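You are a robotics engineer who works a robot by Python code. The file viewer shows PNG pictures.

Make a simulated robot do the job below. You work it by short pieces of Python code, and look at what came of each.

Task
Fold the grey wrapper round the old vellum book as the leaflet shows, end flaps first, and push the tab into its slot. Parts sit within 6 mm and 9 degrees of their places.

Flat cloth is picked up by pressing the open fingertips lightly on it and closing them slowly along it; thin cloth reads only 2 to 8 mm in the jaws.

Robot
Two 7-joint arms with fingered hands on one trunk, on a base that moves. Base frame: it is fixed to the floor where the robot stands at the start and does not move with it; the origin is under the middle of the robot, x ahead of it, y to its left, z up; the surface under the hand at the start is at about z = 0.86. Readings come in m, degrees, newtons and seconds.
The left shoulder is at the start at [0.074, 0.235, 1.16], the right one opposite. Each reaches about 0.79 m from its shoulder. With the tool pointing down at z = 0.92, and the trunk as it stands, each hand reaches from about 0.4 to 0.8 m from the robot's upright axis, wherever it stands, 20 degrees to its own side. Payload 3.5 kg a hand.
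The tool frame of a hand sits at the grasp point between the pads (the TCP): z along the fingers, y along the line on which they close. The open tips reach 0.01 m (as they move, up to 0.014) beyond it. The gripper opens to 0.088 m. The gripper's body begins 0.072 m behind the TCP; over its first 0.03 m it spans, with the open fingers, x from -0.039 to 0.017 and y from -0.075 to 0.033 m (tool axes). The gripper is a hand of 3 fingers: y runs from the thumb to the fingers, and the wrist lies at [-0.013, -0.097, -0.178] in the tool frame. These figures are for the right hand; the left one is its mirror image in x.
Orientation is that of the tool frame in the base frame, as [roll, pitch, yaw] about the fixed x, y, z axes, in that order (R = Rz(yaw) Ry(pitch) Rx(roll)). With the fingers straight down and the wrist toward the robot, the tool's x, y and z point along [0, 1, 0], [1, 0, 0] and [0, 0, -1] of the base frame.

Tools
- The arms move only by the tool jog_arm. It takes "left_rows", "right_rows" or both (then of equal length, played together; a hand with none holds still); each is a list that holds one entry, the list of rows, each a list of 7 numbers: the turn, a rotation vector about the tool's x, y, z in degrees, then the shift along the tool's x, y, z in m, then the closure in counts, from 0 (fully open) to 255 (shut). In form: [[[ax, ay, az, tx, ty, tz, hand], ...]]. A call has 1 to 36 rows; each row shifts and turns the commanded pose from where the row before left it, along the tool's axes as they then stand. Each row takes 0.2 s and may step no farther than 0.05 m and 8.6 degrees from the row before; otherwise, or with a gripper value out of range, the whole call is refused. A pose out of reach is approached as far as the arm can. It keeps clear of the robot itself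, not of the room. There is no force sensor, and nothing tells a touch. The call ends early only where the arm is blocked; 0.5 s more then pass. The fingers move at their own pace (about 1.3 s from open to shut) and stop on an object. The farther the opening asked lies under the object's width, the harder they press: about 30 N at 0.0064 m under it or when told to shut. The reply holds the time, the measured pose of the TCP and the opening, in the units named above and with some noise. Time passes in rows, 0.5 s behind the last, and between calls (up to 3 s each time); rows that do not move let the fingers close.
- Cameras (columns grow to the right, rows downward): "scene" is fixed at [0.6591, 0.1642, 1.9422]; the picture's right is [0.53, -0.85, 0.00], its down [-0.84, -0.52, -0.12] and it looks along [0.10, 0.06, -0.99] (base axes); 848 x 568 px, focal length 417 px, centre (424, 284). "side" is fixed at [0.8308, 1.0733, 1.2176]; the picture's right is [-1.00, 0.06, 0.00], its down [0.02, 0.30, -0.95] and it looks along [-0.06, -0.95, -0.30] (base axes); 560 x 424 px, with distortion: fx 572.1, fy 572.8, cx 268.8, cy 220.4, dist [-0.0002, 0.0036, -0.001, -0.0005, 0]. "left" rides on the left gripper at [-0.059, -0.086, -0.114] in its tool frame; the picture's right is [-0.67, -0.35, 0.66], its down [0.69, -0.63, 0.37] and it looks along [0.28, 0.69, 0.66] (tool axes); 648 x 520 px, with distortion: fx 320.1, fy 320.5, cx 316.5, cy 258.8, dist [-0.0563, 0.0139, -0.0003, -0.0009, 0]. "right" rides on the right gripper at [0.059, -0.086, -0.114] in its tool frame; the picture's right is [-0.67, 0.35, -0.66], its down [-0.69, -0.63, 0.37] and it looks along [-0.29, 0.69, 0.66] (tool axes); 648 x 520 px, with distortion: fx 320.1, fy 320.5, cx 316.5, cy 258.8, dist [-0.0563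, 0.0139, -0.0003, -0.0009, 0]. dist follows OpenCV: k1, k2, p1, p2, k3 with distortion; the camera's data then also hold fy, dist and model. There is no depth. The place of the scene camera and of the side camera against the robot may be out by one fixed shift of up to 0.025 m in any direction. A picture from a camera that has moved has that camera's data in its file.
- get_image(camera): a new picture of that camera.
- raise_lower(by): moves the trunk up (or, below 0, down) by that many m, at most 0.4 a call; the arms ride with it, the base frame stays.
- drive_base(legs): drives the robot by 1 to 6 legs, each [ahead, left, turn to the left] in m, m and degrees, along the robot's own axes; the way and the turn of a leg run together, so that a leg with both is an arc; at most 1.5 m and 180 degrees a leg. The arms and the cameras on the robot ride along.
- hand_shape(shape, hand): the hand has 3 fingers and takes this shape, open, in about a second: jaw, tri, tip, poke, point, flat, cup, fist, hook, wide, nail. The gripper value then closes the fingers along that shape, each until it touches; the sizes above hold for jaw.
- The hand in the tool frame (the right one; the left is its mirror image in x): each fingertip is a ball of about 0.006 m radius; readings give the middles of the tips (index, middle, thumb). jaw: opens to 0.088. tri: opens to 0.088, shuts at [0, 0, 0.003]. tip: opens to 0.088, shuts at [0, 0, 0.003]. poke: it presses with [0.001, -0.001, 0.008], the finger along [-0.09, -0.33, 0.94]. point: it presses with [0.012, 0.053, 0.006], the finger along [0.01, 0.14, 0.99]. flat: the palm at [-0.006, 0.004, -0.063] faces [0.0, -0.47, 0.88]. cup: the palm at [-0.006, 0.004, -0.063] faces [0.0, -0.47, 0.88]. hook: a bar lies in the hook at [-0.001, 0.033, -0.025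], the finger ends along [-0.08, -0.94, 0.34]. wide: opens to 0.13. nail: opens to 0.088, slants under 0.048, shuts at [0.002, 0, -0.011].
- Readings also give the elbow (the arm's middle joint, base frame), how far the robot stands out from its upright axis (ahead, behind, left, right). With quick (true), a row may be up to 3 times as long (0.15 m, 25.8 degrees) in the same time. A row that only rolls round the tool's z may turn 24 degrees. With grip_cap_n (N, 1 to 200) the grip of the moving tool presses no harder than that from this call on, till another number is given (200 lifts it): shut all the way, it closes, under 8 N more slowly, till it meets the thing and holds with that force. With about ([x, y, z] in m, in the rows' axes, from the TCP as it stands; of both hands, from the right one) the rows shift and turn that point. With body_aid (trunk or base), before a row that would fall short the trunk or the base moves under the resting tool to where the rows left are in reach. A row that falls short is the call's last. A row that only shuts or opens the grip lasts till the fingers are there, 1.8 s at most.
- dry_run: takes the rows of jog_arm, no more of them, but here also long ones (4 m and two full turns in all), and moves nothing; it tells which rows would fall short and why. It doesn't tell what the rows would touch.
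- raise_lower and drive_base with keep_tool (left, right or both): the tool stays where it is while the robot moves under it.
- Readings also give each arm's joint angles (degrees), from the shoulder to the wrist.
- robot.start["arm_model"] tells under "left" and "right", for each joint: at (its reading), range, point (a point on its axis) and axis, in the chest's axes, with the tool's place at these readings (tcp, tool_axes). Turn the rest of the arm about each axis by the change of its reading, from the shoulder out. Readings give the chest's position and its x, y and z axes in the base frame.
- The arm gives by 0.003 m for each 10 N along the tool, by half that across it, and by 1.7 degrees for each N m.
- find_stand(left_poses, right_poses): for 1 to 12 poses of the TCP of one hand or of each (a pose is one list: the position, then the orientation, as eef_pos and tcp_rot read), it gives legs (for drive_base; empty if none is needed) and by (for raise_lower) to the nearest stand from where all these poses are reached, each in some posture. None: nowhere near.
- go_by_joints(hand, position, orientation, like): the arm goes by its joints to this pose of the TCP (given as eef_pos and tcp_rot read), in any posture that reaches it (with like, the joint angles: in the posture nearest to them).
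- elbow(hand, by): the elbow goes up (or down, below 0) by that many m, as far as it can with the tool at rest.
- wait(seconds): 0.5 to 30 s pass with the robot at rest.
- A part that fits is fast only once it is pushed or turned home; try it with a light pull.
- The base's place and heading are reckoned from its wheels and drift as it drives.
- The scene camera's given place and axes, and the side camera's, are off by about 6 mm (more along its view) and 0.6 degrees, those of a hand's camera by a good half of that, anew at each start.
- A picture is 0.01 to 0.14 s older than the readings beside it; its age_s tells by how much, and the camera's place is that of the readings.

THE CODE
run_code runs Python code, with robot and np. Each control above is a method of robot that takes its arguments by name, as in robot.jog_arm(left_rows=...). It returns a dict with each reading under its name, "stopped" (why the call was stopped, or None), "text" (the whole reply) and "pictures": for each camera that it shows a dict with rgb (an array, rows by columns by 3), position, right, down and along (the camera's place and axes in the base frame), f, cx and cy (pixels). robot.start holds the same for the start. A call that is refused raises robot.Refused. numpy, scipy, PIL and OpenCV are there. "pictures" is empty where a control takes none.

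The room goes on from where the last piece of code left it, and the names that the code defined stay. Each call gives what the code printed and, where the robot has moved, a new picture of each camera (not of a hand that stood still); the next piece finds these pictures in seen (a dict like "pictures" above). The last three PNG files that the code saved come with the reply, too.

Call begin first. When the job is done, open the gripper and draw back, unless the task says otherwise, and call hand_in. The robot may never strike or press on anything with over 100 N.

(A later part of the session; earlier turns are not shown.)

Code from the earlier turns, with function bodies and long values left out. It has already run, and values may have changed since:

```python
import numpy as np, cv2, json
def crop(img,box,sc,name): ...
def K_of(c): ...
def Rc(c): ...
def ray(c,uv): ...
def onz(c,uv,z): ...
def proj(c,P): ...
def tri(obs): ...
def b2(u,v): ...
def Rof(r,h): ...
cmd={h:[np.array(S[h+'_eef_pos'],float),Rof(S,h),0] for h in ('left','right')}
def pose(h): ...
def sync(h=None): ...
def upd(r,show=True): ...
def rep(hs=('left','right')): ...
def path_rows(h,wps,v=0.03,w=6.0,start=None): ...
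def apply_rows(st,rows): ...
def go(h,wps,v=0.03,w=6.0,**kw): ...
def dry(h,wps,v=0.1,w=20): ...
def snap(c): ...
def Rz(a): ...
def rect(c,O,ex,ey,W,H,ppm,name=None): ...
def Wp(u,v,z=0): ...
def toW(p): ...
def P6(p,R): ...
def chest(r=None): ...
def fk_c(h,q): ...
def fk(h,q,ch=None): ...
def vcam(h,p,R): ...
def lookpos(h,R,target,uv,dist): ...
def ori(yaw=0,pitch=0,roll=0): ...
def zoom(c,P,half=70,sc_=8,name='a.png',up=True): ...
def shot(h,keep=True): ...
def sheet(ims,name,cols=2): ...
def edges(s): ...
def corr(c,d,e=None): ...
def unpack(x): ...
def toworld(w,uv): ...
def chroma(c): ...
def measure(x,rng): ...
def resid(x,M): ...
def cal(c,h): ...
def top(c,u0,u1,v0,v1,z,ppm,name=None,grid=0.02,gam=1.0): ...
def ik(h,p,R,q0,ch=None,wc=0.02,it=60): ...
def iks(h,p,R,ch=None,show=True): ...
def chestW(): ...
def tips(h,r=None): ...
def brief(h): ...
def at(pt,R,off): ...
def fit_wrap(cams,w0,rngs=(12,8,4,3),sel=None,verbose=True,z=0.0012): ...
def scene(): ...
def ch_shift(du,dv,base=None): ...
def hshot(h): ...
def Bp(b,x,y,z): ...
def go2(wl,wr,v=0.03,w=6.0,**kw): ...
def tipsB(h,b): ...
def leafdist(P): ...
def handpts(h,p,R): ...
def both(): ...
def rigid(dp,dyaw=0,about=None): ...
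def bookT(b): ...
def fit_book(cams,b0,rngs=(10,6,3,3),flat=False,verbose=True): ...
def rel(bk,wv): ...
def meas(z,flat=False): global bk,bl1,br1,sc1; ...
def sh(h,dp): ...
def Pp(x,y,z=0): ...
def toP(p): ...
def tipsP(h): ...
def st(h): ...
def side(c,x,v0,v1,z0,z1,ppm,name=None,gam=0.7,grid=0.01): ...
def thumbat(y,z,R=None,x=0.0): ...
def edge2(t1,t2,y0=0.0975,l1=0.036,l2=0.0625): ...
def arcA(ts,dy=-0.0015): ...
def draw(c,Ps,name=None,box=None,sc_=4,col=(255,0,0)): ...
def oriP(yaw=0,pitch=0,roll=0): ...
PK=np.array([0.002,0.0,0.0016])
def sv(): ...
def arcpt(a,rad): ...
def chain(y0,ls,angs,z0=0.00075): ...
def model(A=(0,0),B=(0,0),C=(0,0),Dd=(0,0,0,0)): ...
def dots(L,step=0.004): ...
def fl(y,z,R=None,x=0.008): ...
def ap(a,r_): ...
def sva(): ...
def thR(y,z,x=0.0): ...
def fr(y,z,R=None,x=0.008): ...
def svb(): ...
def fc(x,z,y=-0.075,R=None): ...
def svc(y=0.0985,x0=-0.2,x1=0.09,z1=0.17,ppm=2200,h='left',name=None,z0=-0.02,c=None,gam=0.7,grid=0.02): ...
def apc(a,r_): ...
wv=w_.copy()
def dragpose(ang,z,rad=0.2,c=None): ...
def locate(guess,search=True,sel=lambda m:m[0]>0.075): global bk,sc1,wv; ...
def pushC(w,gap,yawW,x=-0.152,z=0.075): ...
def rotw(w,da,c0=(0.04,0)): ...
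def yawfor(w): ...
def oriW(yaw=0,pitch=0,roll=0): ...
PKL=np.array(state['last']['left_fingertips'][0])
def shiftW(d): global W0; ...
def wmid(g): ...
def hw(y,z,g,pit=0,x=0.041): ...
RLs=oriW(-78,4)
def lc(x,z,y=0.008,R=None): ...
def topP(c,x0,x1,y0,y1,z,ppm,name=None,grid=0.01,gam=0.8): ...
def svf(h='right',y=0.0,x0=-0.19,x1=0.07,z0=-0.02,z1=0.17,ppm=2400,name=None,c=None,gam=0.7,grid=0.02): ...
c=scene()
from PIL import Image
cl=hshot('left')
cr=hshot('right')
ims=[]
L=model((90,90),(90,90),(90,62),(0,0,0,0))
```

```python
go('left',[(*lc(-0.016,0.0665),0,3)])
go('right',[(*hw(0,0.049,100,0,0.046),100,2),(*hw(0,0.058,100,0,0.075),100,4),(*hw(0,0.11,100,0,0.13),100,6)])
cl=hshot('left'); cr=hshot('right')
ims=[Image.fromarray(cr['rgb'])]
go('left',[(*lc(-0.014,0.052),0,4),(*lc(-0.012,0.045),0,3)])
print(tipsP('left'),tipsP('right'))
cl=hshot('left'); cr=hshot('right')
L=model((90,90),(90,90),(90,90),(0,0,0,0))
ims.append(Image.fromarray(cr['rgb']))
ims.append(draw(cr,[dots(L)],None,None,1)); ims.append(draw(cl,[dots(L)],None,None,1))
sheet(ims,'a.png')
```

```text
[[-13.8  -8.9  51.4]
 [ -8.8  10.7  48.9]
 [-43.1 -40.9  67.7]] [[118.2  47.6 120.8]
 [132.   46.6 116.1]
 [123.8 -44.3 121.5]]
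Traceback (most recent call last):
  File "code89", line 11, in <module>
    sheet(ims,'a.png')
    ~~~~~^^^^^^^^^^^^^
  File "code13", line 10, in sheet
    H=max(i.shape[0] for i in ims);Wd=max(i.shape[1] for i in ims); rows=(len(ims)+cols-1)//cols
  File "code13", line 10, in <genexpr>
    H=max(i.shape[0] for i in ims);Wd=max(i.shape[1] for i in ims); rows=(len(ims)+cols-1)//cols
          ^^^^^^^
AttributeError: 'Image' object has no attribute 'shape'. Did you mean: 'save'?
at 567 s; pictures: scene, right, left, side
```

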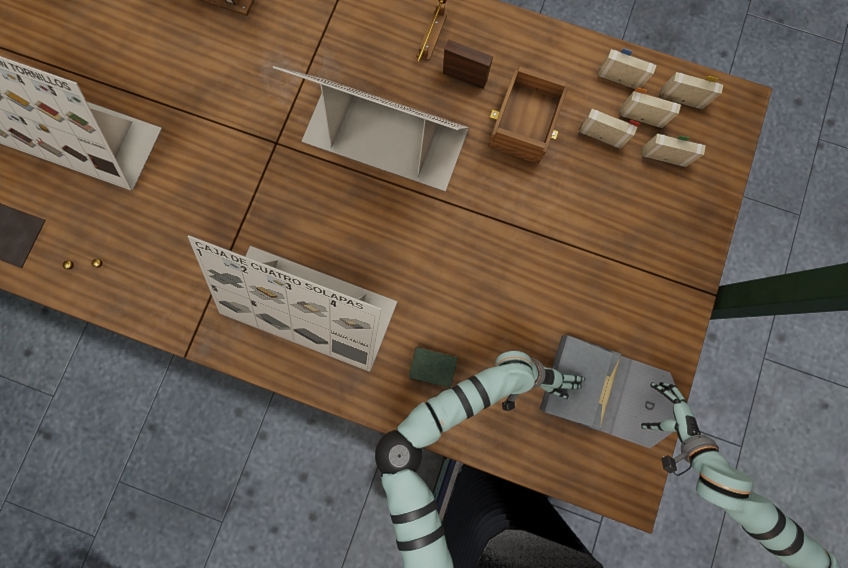

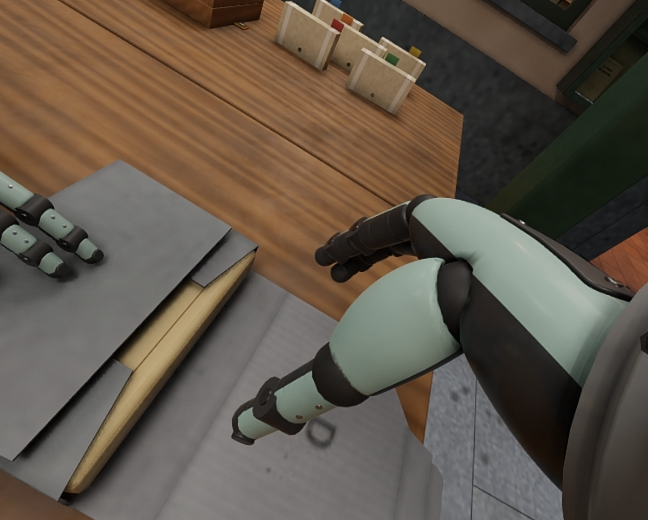

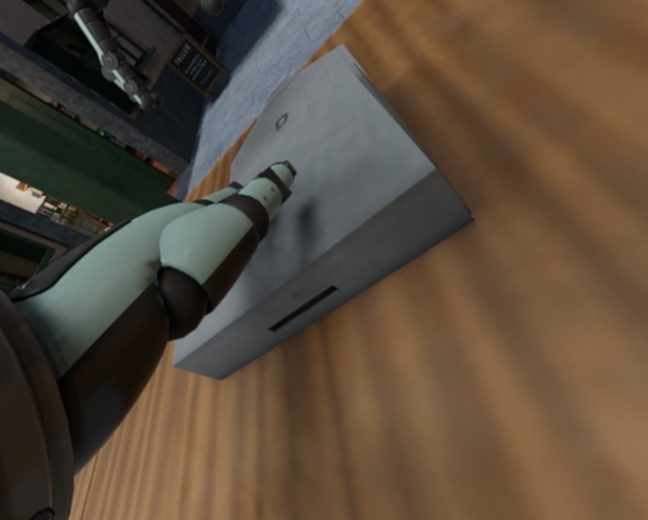

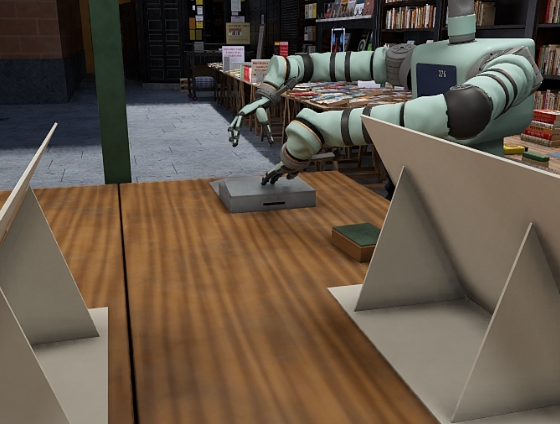

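```python
go('left',[(*lc(-0.012,0.037),0,4)])
print(tipsP('left'),tipsP('right'))
cl=hshot('left'); cr=hshot('right'); c=scene()
L=model((90,90),(90,90),(90,90),(0,0,0,0))
ims=[cr['rgb'],cl['rgb']]
ims.append(draw(cr,[dots(L)],None,None,1)); ims.append(draw(cl,[dots(L)],None,None,1))
sheet(ims,'a.png')
topP(c,-0.12,0.31,-0.13,0.13,0.038,2600,'b.png',grid=0.02)
```

```text
[[-15.3  -8.8  45.4]
 [-10.5  11.4  40.9]
 [-44.7 -40.9  61.1]] [[118.1  47.4 120.5]
 [131.9  46.3 115.8]
 [123.6 -44.6 121.2]]
at 568 s; pictures: scene, left, side, a.png, b.png
```

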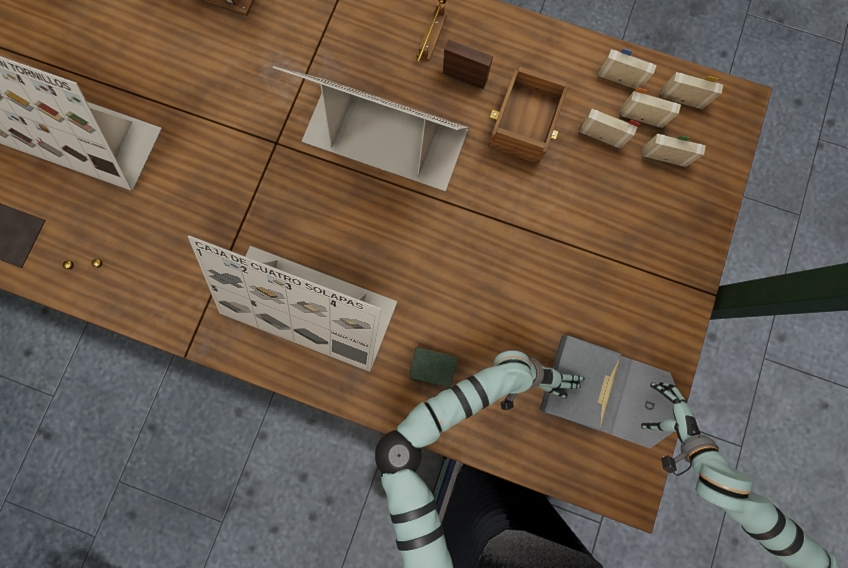

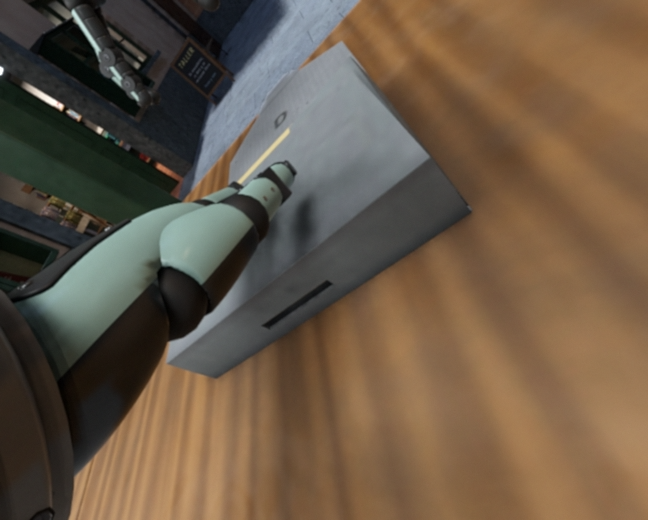

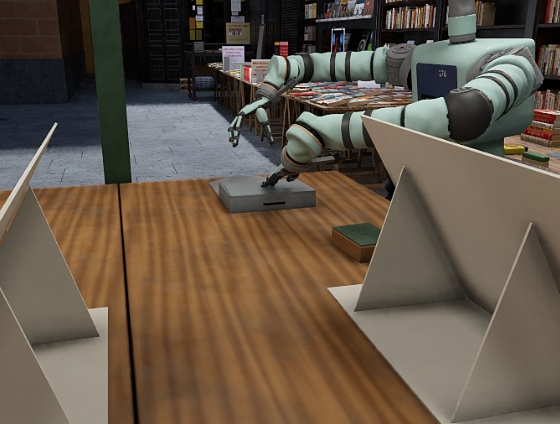

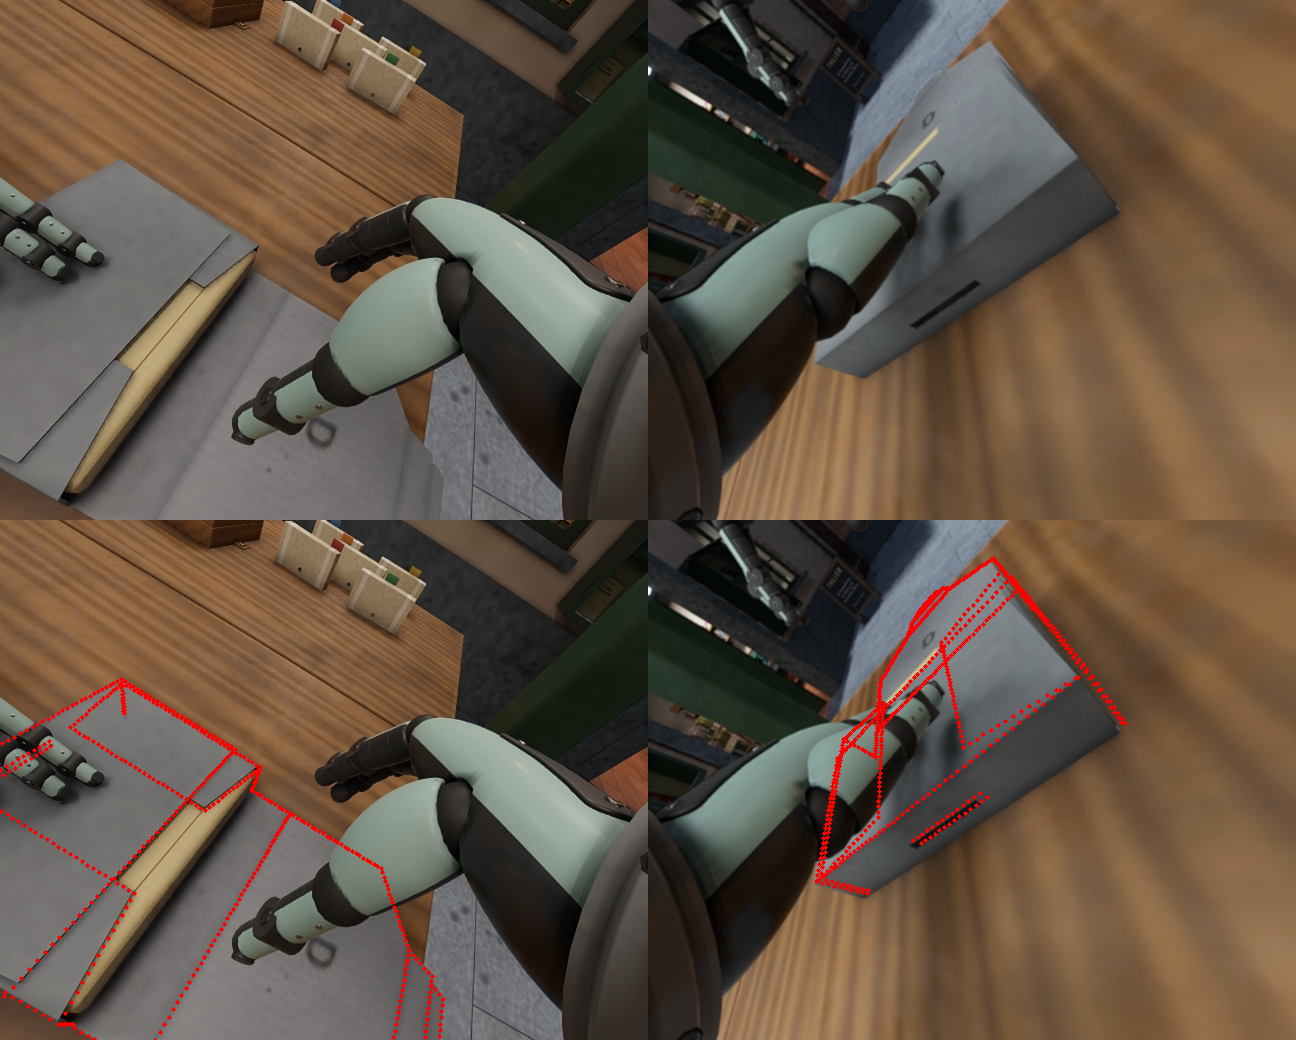

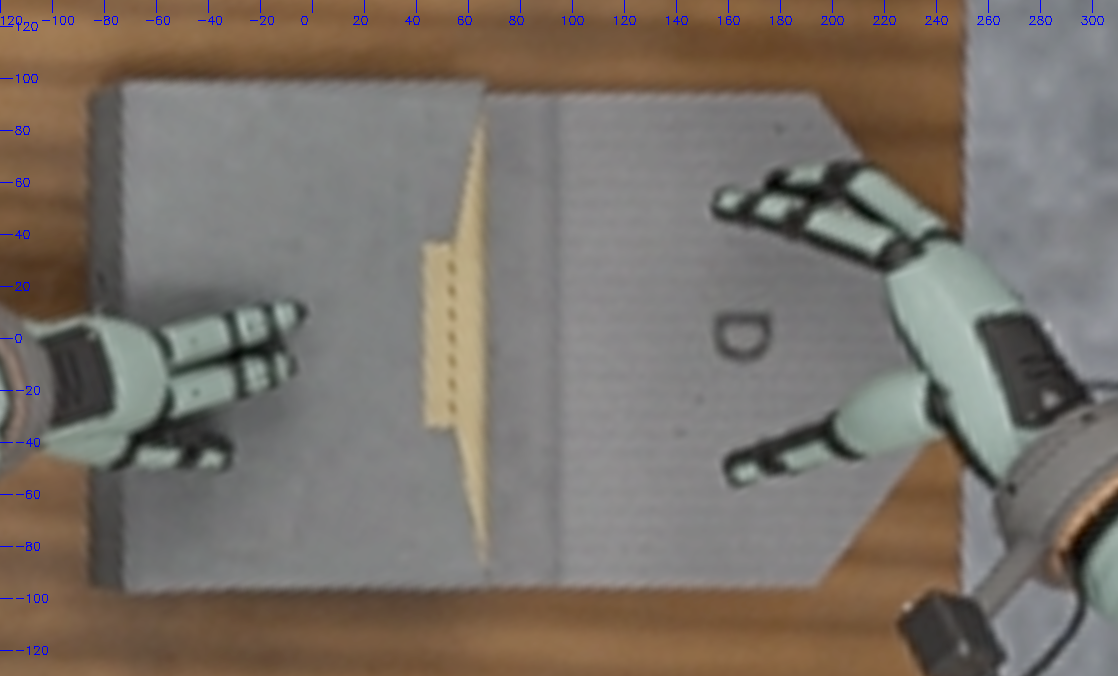

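```python
from scipy.spatial.transform import Rotation as Rot
go('left',[(*lc(-0.014,0.055),0,4),(*lc(-0.020,0.076),0,4),(*lc(-0.042,0.086),0,4),(*lc(-0.07,0.105),0,5),(*lc(-0.08,0.17),0,6)])
R0=oriW(0,0,0)  # x left, y forward, z down
fw=R0.apply([0,1,0]); lf=R0.apply([1,0,0]); up=np.array([0,0,1.])
def hs(yaw,dip=0,tilt=0):
    # handshake: tool z at heading yaw (left +), tool x up; dip: about the crease axis so that the finger points down
    z=np.cos(np.radians(yaw))*fw+np.sin(np.radians(yaw))*lf
    x=up; y=np.cross(z,x)
    R=Rot.from_matrix(np.c_[x,y,z])
    return Rot.from_rotvec(-fw*np.radians(dip))*Rot.from_rotvec(lf*np.radians(tilt))*R
for yaw in (45,60,70):
  for dip,tilt in ((0,0),(15,10),(30,15)):
    R=hs(yaw,dip,tilt); p=at(Pp(0.293,0,-0.008),R,PK)
    fd=R.apply([-0.09,-0.33,0.94]); print(yaw,dip,tilt,'finger',np.round([fd@fw,fd@lf,fd[2]],2),'wrist',np.round(toP(p+R.apply([-0.013,-0.097,-0.178])),3),'cam',np.round(toP(p+R.apply([0.059,-0.086,-0.114])),3))
    iks('right',p,R)
for yaw,pit,rol in ((-45,20,0),(-50,25,-10),(-60,25,0),(-35,20,-15)):
    R=oriW(yaw,pit,rol); p=at(Pp(0.268,0,0.008),R,PKL)
    fd=R.apply([0.09,-0.33,0.94]); print('L',yaw,pit,rol,'finger',np.round([fd@fw,fd@lf,fd[2]],2),'wrist',np.round(toP(p+R.apply([0.013,-0.097,-0.178])),3),'cam',np.round(toP(p+R.apply([-0.059,-0.086,-0.114])),3))
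    iks('left',p,R)
rep()
```

```text
45 0 0 finger [ 0.43  0.9  -0.09] wrist [ 0.351 -0.196 -0.023] cam [ 0.314 -0.143  0.049]
   right [ 22.  52. -46.  96.  98.  43.  24.] margin 48 elbow [-0.5256 -0.6383  0.093 ] wrist [-0.3102 -0.4875 -0.0227]
   right [  50.   62.  -89.   96.  -40.  -71. -111.] margin 48 elbow [-0.4423 -0.6468  0.1766] wrist [-0.3102 -0.4875 -0.0227]
   right [ 7. 19. -4. 95. 30. -2. 80.] margin 42 elbow [-0.5954 -0.5171 -0.0038] wrist [-0.3102 -0.4875 -0.0228]
   right [   7.   18.   -3.   95. -126.    3. -128.] margin 38 elbow [-0.5961 -0.5112 -0.0058] wrist [-0.3102 -0.4876 -0.0227]
45 15 10 finger [ 0.41  0.83 -0.39] wrist [ 0.344 -0.195  0.026] cam [ 0.292 -0.13   0.076]
   right [  8.  19.  -2. 104.  17. -27.  92.] margin 40 elbow [-0.5934 -0.5155 -0.0042] wrist [-0.3098 -0.4805  0.0258]
   right [ 31.  62. -56. 105. 127.  50.  -9.] margin 37 elbow [-0.4993 -0.6623  0.1424] wrist [-0.3098 -0.4805  0.0259]
   right [   8.    6.    9.  104. -161.   33. -134.] margin 3 elbow [-0.5925 -0.4527 -0.0176] wrist [-0.3098 -0.4805  0.0259]
45 30 15 finger [ 0.39  0.68 -0.62] wrist [ 0.326 -0.193  0.052] cam [ 0.265 -0.123  0.082]
   right [  9.  20.  -5. 108.   8. -42.  96.] margin 36 elbow [-0.5835 -0.52   -0.0015] wrist [-0.3074 -0.4615  0.0526]
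   right [ 33.  62. -55. 110. 139.  59. -38.] margin 25 elbow [-0.4915 -0.661   0.1468] wrist [-0.3074 -0.4615  0.0527]
60 0 0 finger [ 0.18  0.98 -0.09] wrist [ 0.4   -0.174 -0.023] cam [ 0.35  -0.132  0.049]
   right [ 15.  44. -25.  87.  29.  15.  96.] margin 57 elbow [-0.5518 -0.6152  0.0601] wrist [-0.2884 -0.536  -0.0228]
   right [ 23.  54. -43.  88.  65.  28.  66.] margin 56 elbow [-0.5221 -0.6455  0.1034] wrist [-0.2884 -0.536  -0.0227]
   right [  26.   57.  -49.   88.  -94.  -32. -101.] margin 56 elbow [-0.5117 -0.6511  0.1167] wrist [-0.2884 -0.5361 -0.0227]
60 15 10 finger [ 0.17  0.91 -0.37] wrist [ 0.392 -0.174  0.035] cam [ 0.328 -0.12   0.083]
   right [ 13.  41. -15.  98.  46. -18.  83.] margin 46 elbow [-0.5633 -0.6096  0.0523] wrist [-0.2883 -0.5283  0.0348]
   right [ 41.  70. -68. 100. 117.  31.  22.] margin 44 elbow [-0.4797 -0.6755  0.1905] wrist [-0.2883 -0.5283  0.0348]
   right [  61.   71.  -96.  100.  -46.  -44. -124.] margin 44 elbow [-0.4386 -0.665   0.238 ] wrist [-0.2883 -0.5284  0.0348]
   right [  12.   37.  -10.   98. -137.   22. -118.] margin 27 elbow [-0.5683 -0.5928  0.0384] wrist [-0.2883 -0.5284  0.0348]
60 30 15 finger [ 0.15  0.78 -0.61] wrist [ 0.37  -0.172  0.072] cam [ 0.298 -0.113  0.098]
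   right [ 14.  39. -12. 105.  35. -40.  92.] margin 39 elbow [-0.5567 -0.6003  0.0466] wrist [-0.2864 -0.5064  0.072 ]
   right [ 64.  74. -93. 107. 140.  43.  -3.] margin 24 elbow [-0.4389 -0.668   0.254 ] wrist [-0.2863 -0.5063  0.0721]
   right [  13.   33.   -6.  105. -163.   43. -120.] margin 1 elbow [-0.5616 -0.5765  0.0291] wrist [-0.2863 -0.5064  0.0721]
70 0 0 finger [ 0.01  1.   -0.09] wrist [ 0.429 -0.153 -0.023] cam [ 0.372 -0.12   0.049]
   right [ 30.  58. -51.  81.  39.  34.  94.] margin 63 elbow [-0.4981 -0.6505  0.1248] wrist [-0.2671 -0.5645 -0.0228]
   right [  41.   63.  -70.   81. -101.  -44.  -76.] margin 63 elbow [-0.469  -0.656   0.1601] wrist [-0.2671 -0.5645 -0.0227]
   right [ 17.  12.  19.  80. 112. -57.  18.] margin 35 elbow [-0.5425 -0.4848 -0.0038] wrist [-0.2671 -0.5645 -0.0227]
70 15 10 finger [-0.    0.94 -0.35] wrist [ 0.421 -0.153  0.038] cam [ 0.35  -0.109  0.087]
   right [ 31.  65. -50.  93.  75.   7.  69.] margin 51 elbow [-0.5007 -0.6723  0.16  ] wrist [-0.2674 -0.5568  0.0386]
   right [  34.   67.  -54.   93.  -94.  -11. -110.] margin 51 elbow [-0.4939 -0.6742  0.1706] wrist [-0.2674 -0.5568  0.0386]
70 30 15 finger [-0.01  0.82 -0.58] wrist [ 0.398 -0.151  0.081] cam [ 0.318 -0.101  0.106]
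   right [ 21.  53. -23. 100.  54. -31.  87.] margin 44 elbow [-0.5282 -0.6485  0.1041] wrist [-0.2658 -0.5338  0.0815]
   right [  72.   75. -102.  102.  131.   27.   19.] margin 33 elbow [-0.4303 -0.6646  0.2774] wrist [-0.2658 -0.5337  0.0816]
   right [  21.   53.  -23.  100. -142.   31. -109.] margin 22 elbow [-0.5285 -0.648   0.1035] wrist [-0.2658 -0.5338  0.0816]
L -45 20 0 finger [ 0.07  0.06 -1.  ] wrist [ 0.148 -0.097  0.144] cam [ 0.222 -0.125  0.088]
   left [ 79.   3. -70.  60.  41. -42.  57.] margin 26 elbow [-0.3331 -0.0265  0.1822] wrist [-0.2123 -0.2843  0.1439]
   left [  97.    5. -100.   60. -154.   30. -108.] margin 10 elbow [-0.3171 -0.0437  0.2606] wrist [-0.2123 -0.2843  0.1438]
L -50 25 -10 finger [-0.   -0.13 -0.99] wrist [ 0.118 -0.077  0.125] cam [ 0.198 -0.115  0.085]
   left [ 75.   6. -67.  59.  48. -28.  43.] margin 29 elbow [-0.3353 -0.0081  0.1663] wrist [-0.1927 -0.2542  0.1253]
   left [ 108.    1. -127.   58.  144.   17.   -7.] margin 20 elbow [-0.3244 -0.0698  0.302 ] wrist [-0.1927 -0.2542  0.1253]
   left [  84.    8.  -84.   59. -149.   20. -124.] margin 15 elbow [-0.3194 -0.0099  0.2078] wrist [-0.1928 -0.2542  0.1253]
L -60 25 0 finger [ 0.13 -0.04 -0.99] wrist [ 0.117 -0.068  0.13 ] cam [ 0.185 -0.112  0.077]
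   left [ 77.   6. -69.  56.  63. -25.  17.] margin 29 elbow [-0.3315 -0.0115  0.1765] wrist [-0.1837 -0.2535  0.13  ]
   left [  91.    8.  -95.   56. -137.   10. -132.] margin 27 elbow [-0.3144 -0.0216  0.2381] wrist [-0.1837 -0.2535  0.13  ]
   left [ 105.    3. -121.   56.  128.   11.   -9.] margin 26 elbow [-0.3195 -0.0573  0.29  ] wrist [-0.1837 -0.2535  0.13  ]
L -35 20 -15 finger [-0.09 -0.15 -0.99] wrist [ 0.138 -0.096  0.135] cam [ 0.226 -0.118  0.099]
   left [ 75.   4. -67.  61.  37. -42.  73.] margin 27 elbow [-0.3376 -0.0183  0.167 ] wrist [-0.2117 -0.2746  0.1351]
   left [  91.    7.  -93.   61. -160.   32.  -96.] margin 4 elbow [-0.316  -0.0274  0.2378] wrist [-0.2118 -0.2746  0.1351]
left p [ 0.7207 -0.0699  1.0073] rot [175.9, -0.2, 25.0] open 0.0806 err mm [ 0.7  0.3 -1.6] deg 0.47 q [79.2, 70.8, -62.9, 88.6, 142.7, -73.1, -28.9] elb [0.4076, 0.1204, 1.1674]
right p [ 0.8029 -0.3469  0.9817] rot [-179.9, -20.3, 102.7] open 0.079 err mm [-0.8  5.3  8. ] deg 0.35 q [81.0, 56.0, -65.7, 106.7, 77.1, -72.1, 101.6] elb [0.6382, -0.7158, 1.1479]
t 573.5 base [0.2432, -0.3912, 12.3] chest [0.2523, -0.387, 1.1464] [0.9665, 0.2126, -0.1441]
at 573 s; pictures: scene, left, side
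```

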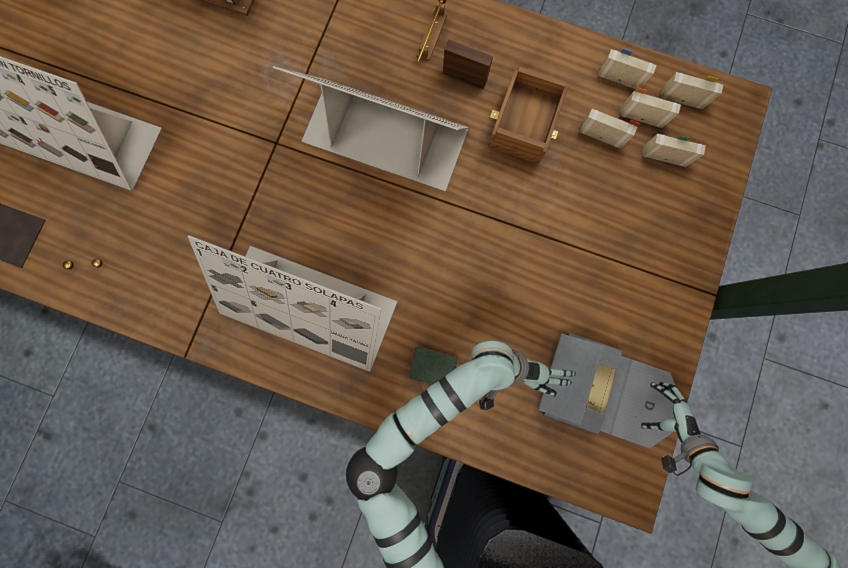

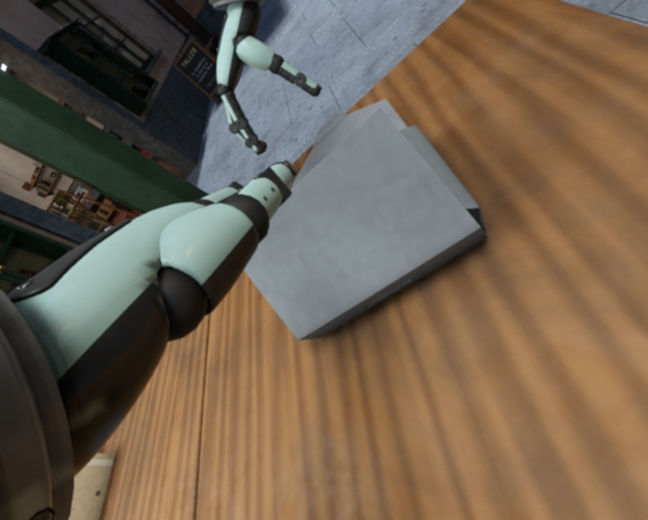

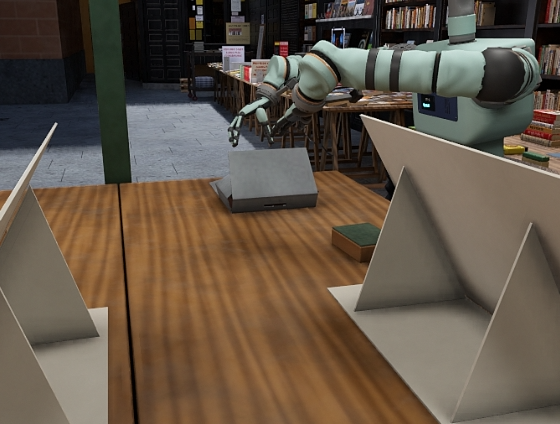

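```python
upd(robot.hand_shape(shape='poke',hand='right'),False); cmd['right'][2]=0
upd(robot.hand_shape(shape='poke',hand='left'),False); cmd['left'][2]=0
for h in ('left','right'):
    s=st(h); print(h, {k:v for k,v in s.items()} if isinstance(s,dict) else s)
RH=hs(60,15,10)
wr=[(at(Pp(0.27,0,0.16),cmd['right'][1],PK),cmd['right'][1],0,6),(at(Pp(0.36,0,0.12),RH,PK),RH,0,14)]
print(dry('right',wr))
RP=oriW(-45,22,-8)
wl=[(at(Pp(-0.0,-0.03,0.22),RP,PKL),RP,0,10),(at(Pp(0.20,-0.02,0.18),RP,PKL),RP,0,10),(at(Pp(0.25,0,0.07),RP,PKL),RP,0,8)]
print(dry('left',wl))
```

```text
l cmdP [-163.5  -18.9  148.9] err [ 0.2 -0.  -1.6] rot [-0.1 -0.2  0.4] idx [-155.7  -18.6  143.8] thumb [-161.4  -28.   180.9] tool [-1.5  7.3  4. ] [ -9.4   2.4 -33.5]
left None
r cmdP [130.    1.3 113.7] err [0.4 5.4 8. ] rot [0.3 0.1 0.1] idx [120.9   3.4 119.9] thumb [131.6   0.1 156.1] tool [2.8 1.6 3. ] [  5.4  -1.8 -34.7]
right None
every row is in reach
right fingertips at the last pose, as now bent (base frame): [[0.853, -0.569, 0.987], [0.835, -0.61, 0.991], [0.839, -0.601, 1.001]]
left hand would fall short: row 20, 21, 22, 23, 24, 25, 26, 27, 28 (row 20: the arm would meet the other arm; short by 0.011 m and 0.0 degrees; the last pose is in reach with the trunk moved by 0.05 m; with body_aid the robot looks for a place from which the rows are in reach)
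left fingertips at the last pose, as now bent (base frame): [[0.839, -0.47, 0.931], [0.826, -0.447, 0.964], [0.821, -0.463, 0.964]]
at 576 s; pictures: scene, right, left, side
```

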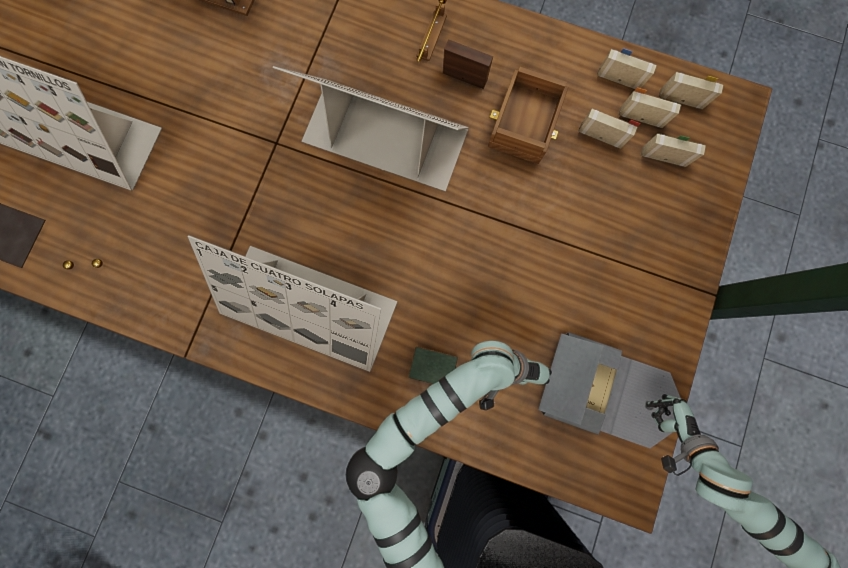

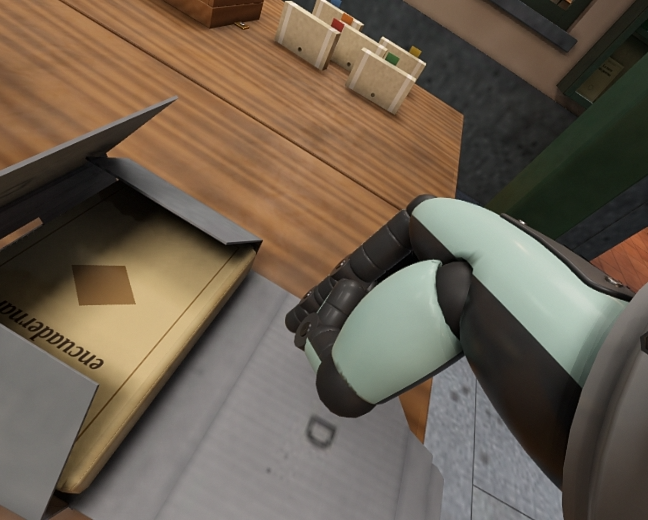

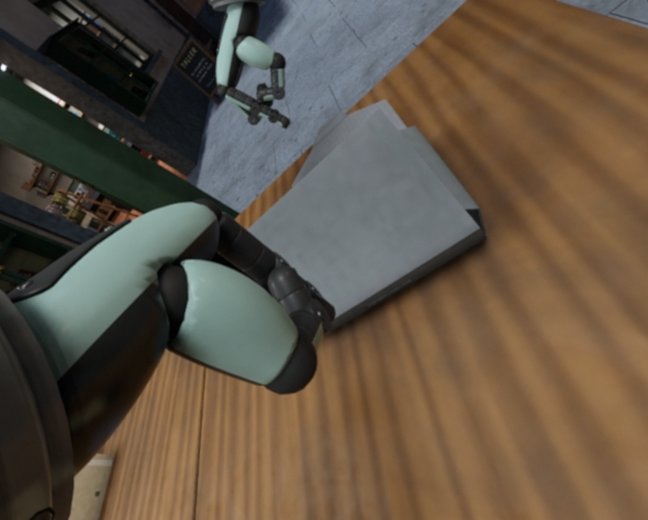

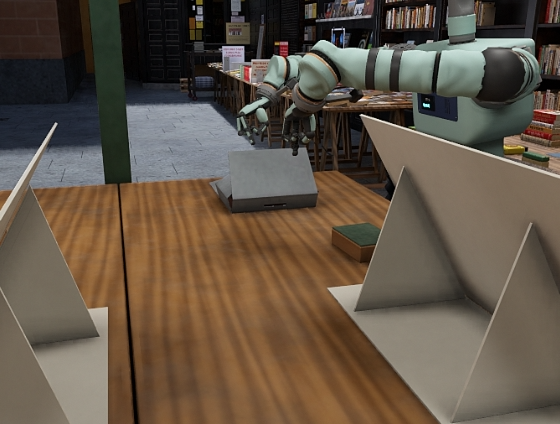

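```python
sync('right'); cmd['right'][2]=0
wr=[(at(Pp(0.27,0,0.16),cmd['right'][1],PK),cmd['right'][1],0,8),(at(Pp(0.38,0,0.10),RH,PK),RH,0,16)]
go('right',wr)
print(dry('left',wl))
rep()
```

```text
every row is in reach
left fingertips at the last pose, as now bent (base frame): [[0.833, -0.468, 0.929], [0.824, -0.445, 0.966], [0.819, -0.457, 0.962]]
left p [ 0.7214 -0.0713  1.0079] rot [175.9, -0.2, 25.0] open 0.0002 err mm [ 1.4 -1.1 -1. ] deg 0.47 q [80.4, 71.0, -64.5, 88.6, 143.4, -72.4, -29.5] elb [0.4079, 0.1179, 1.1739]
right p [ 0.856  -0.598   0.9596] rot [-177.7, -71.8, 69.0] open 0.0002 err mm [-0.2  0.5  1. ] deg 0.32 q [15.2, 74.3, -19.5, 104.9, 44.6, -9.0, 111.2] elb [0.465, -0.8777, 1.0555]
t 581.3 base [0.2432, -0.3912, 12.3] chest [0.2531, -0.3872, 1.146] [0.9663, 0.2127, -0.1448]
at 581 s; pictures: scene, right, side
```

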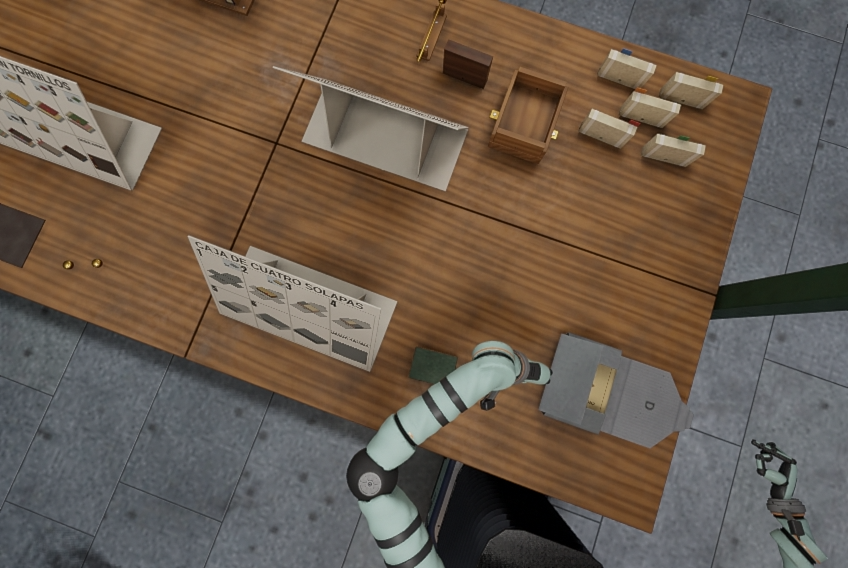

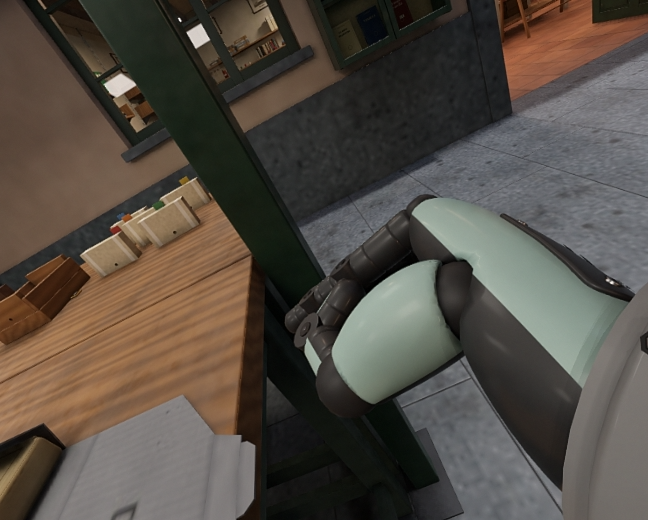

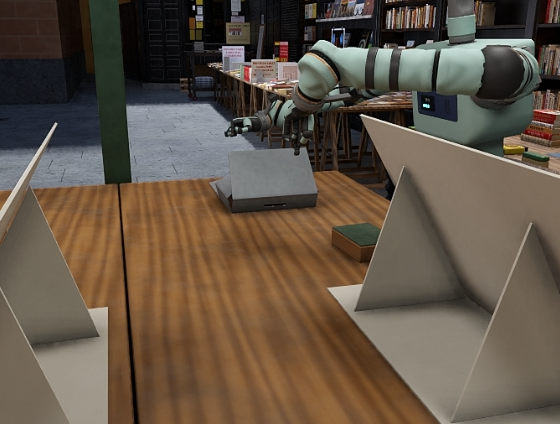

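```python
c=scene()
w1=fit_wrap([c],wv,sel=lambda m:m[0]>0.075); print(w1,wv)
go('left',wl[:2])
rep(('left',))
go('right',[(at(Pp(0.34,0,0.03),RH,PK),RH,0,8),(at(Pp(0.325,0,0.0),RH,PK),RH,0,6)])
st('left');st('right')
cl=hshot('left'); cr=hshot('right')
L=model((67,67),(72,57),(65,65),(0,0,0,0))
sheet([draw(cl,[dots(L)],None,None,1),draw(cr,[dots(L)],None,None,1)],'a.png')
```

```text
wrap [-115.6 -136.2  -89.9] [74] rms 0.23
[ -0.1156  -0.1362 -89.9363] [ -0.1156  -0.1358 -89.8893]
left p [ 0.8022 -0.4209  1.0421] rot [157.9, 7.9, 57.9] open 0.0002 err mm [3.4 0.5 0.7] deg 0.35 q [98.4, 30.4, -76.0, 90.6, 62.9, -47.0, 73.8] elb [0.5462, -0.0594, 1.1805]
t 586.5 base [0.2432, -0.3912, 12.3] chest [0.252, -0.3888, 1.1478] [0.9667, 0.2129, -0.1423]
l cmdP [196.4 -18.6 181.4] err [ 3.4 -0.5  0.6] rot [ 0.1 -0.1  0.2] idx [199.9 -15.  179.9] thumb [186.8 -27.3 212. ] tool [-1.7  1.2  3. ] [ -5.5  -3.5 -33.3]
r cmdP [326.8  -1.1  -1.4] err [0.4 2.4 0.7] rot [-0.2 -0.  -0. ] idx [322.1   2.6   1. ] thumb [350.3 -18.5  15.2] tool [2.8 1.6 3. ] [  5.4  -1.8 -34.7]
at 590 s; pictures: scene, right, left, side, a.png
```

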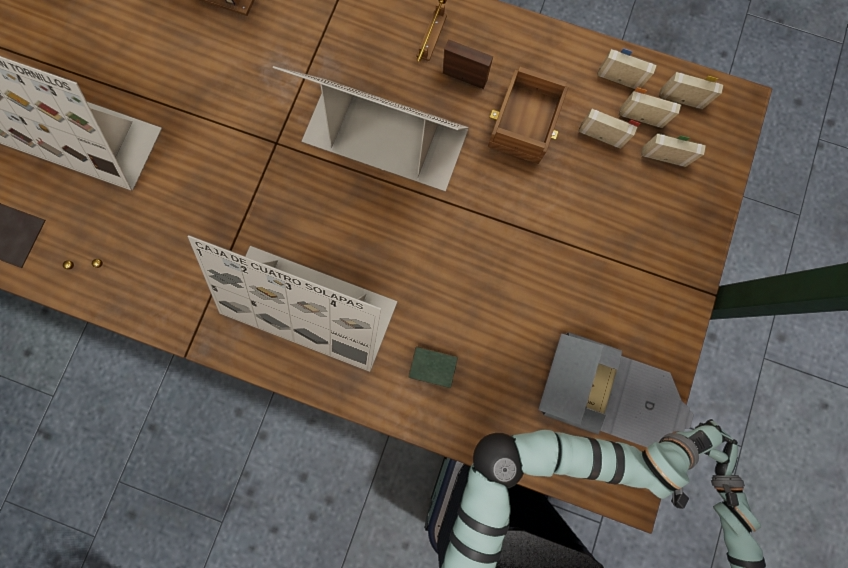

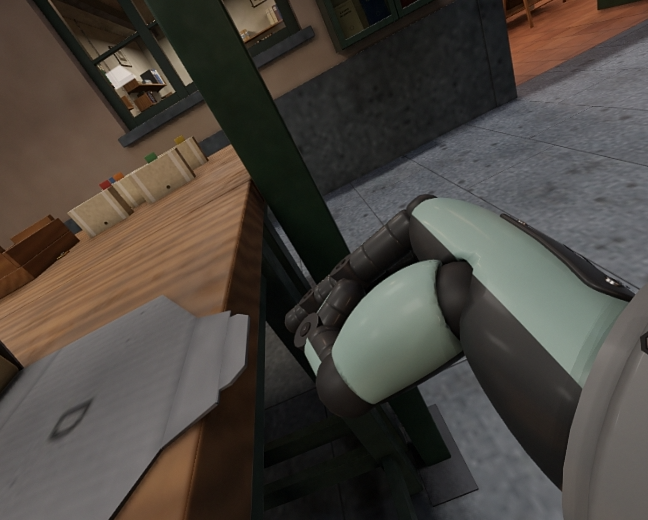

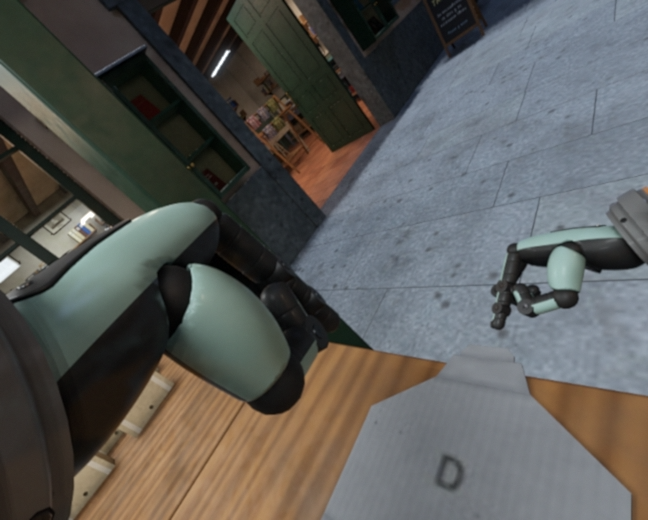

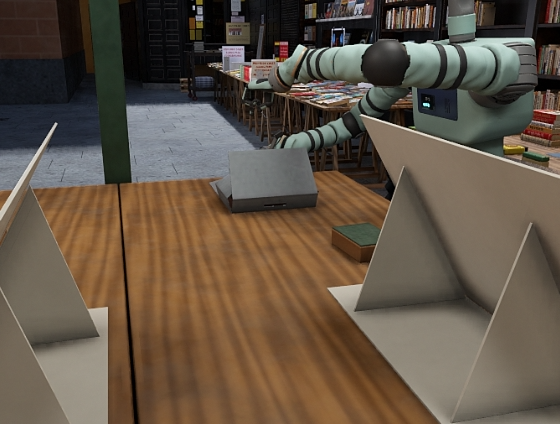

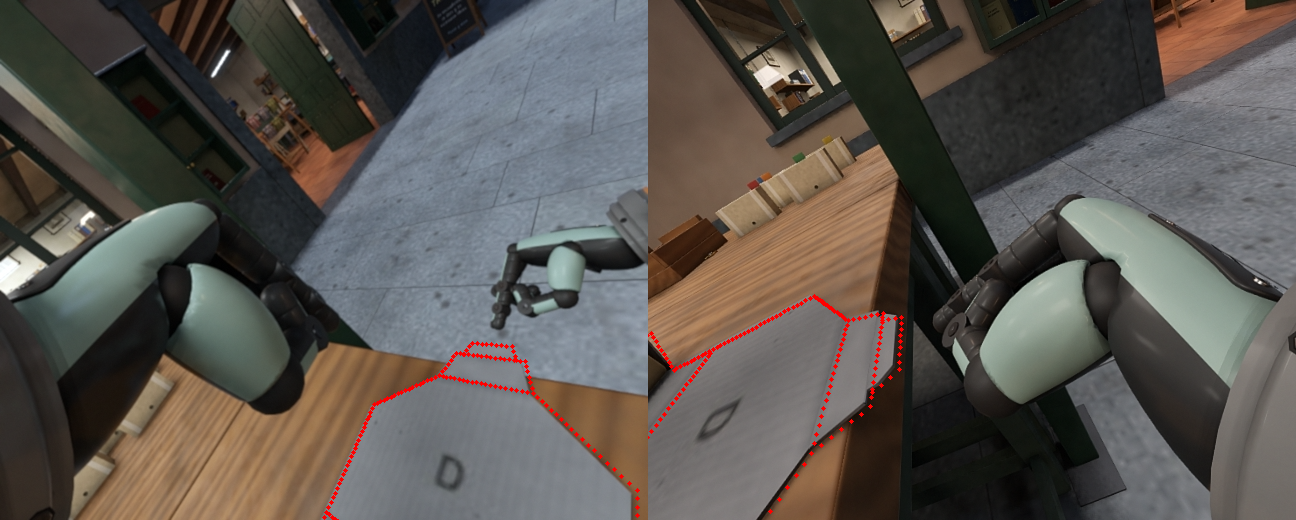

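```python
a=topP(cr,0.22,0.33,-0.055,0.055,0.0015,5500,None,grid=0.01,gam=0.9)
b=topP(cl,0.22,0.33,-0.055,0.055,0.0015,5500,None,grid=0.01,gam=0.9)
d=topP(c,0.22,0.33,-0.055,0.055,0.0015,5500,None,grid=0.01,gam=0.9)
sheet([np.array(a),np.array(b),np.array(d)],'a.png',cols=3)
print(toP(np.array(cr['position'])) if 'position' in cr else cr.keys())
```

```text
[ 0.3572 -0.1163  0.0886]
at 590 s; pictures: a.png
```

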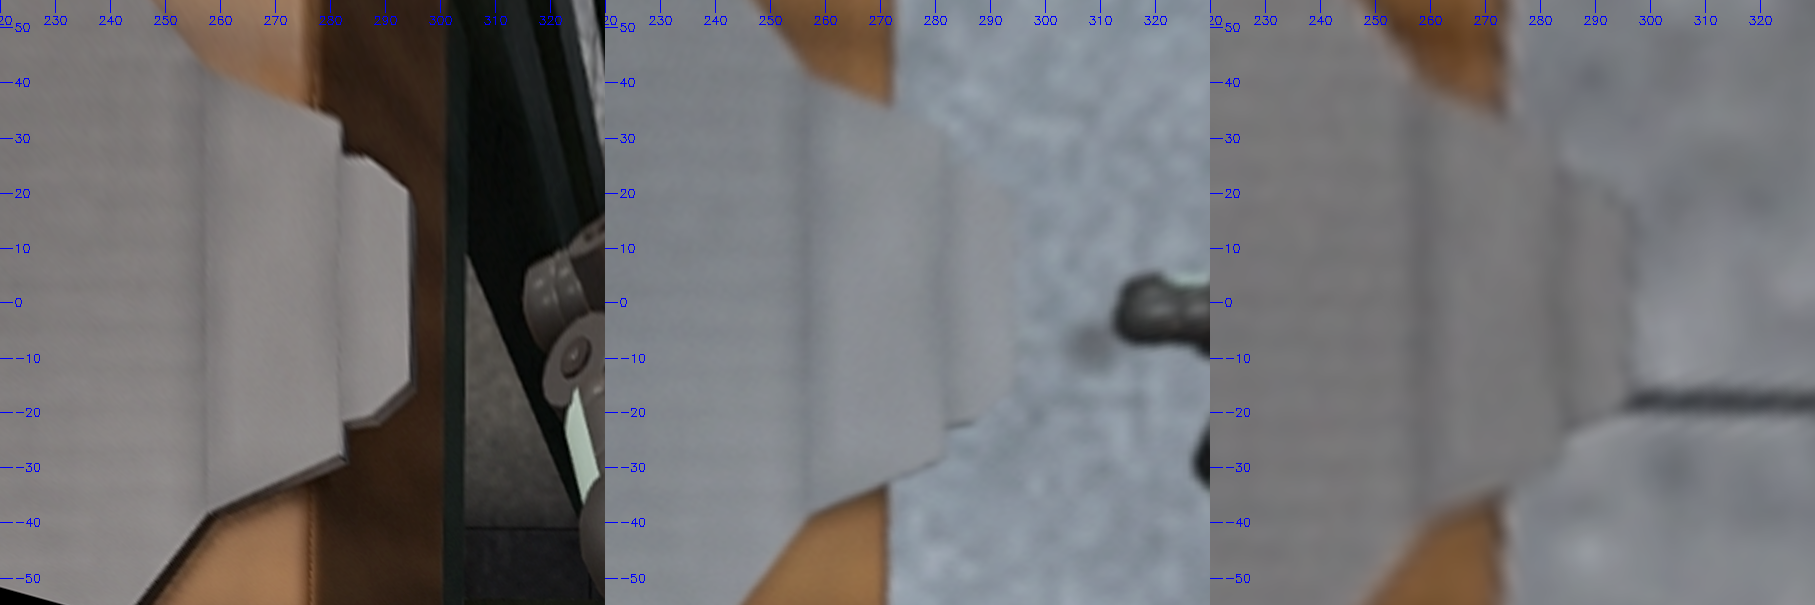

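```python
XT=0.282; XB=0.2575
RP=oriW(-45,25,-8)
PKL=np.array([-0.0017,0.0012,0.003]); PK=np.array([0.0028,0.0016,0.003])
def lp(x,z,y=0.0,R=None):
    R=R or RP
    return (at(Pp(x,y,z),R,PKL),R,0)
def rp(x,z,y=0.0,R=None):
    R=R or RH
    return (at(Pp(x,y,z),R,PK),R,0)
go('right',[(*rp(0.325,-0.013),4)])
w=[(*lp(0.25,0.08),10),(*lp(0.264,0.02),8)]
print(dry('left',w)); go('left',w)
st('left');st('right'); rep(('left',))
cl=hshot('left'); cr=hshot('right')
```

```text
every row is in reach
left fingertips at the last pose, as now bent (base frame): [[0.835, -0.483, 0.88], [0.824, -0.459, 0.916], [0.819, -0.471, 0.912]]
l cmdP [260.9  -0.3  22. ] err [ 2.4 -2.1  0.7] rot [ 0.2 -0.1 -0. ] idx [266.1   2.4  20.7] thumb [251.9 -11.1  51.9] tool [-1.7  1.2  3. ] [ -5.5  -3.5 -33.3]
r cmdP [327.3  -3.3 -14.7] err [-0.3  1.   0.7] rot [-0.2 -0.  -0.1] idx [324.   -0.3 -12.3] thumb [352.2 -21.3   1.9] tool [2.8 1.6 3. ] [  5.4  -1.8 -34.7]
left p [ 0.8335 -0.4818  0.8827] rot [155.1, 7.8, 57.6] open 0.0002 err mm [ 2.8 -1.5  0.7] deg 0.22 q [81.6, 9.4, -77.3, 65.6, 34.5, -33.0, 73.2] elb [0.5448, -0.1362, 1.0619]
t 595.6 base [0.2432, -0.3912, 12.3] chest [0.2541, -0.3888, 1.1471] [0.9664, 0.2129, -0.1442]
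at 596 s; pictures: scene, right, left, side
```

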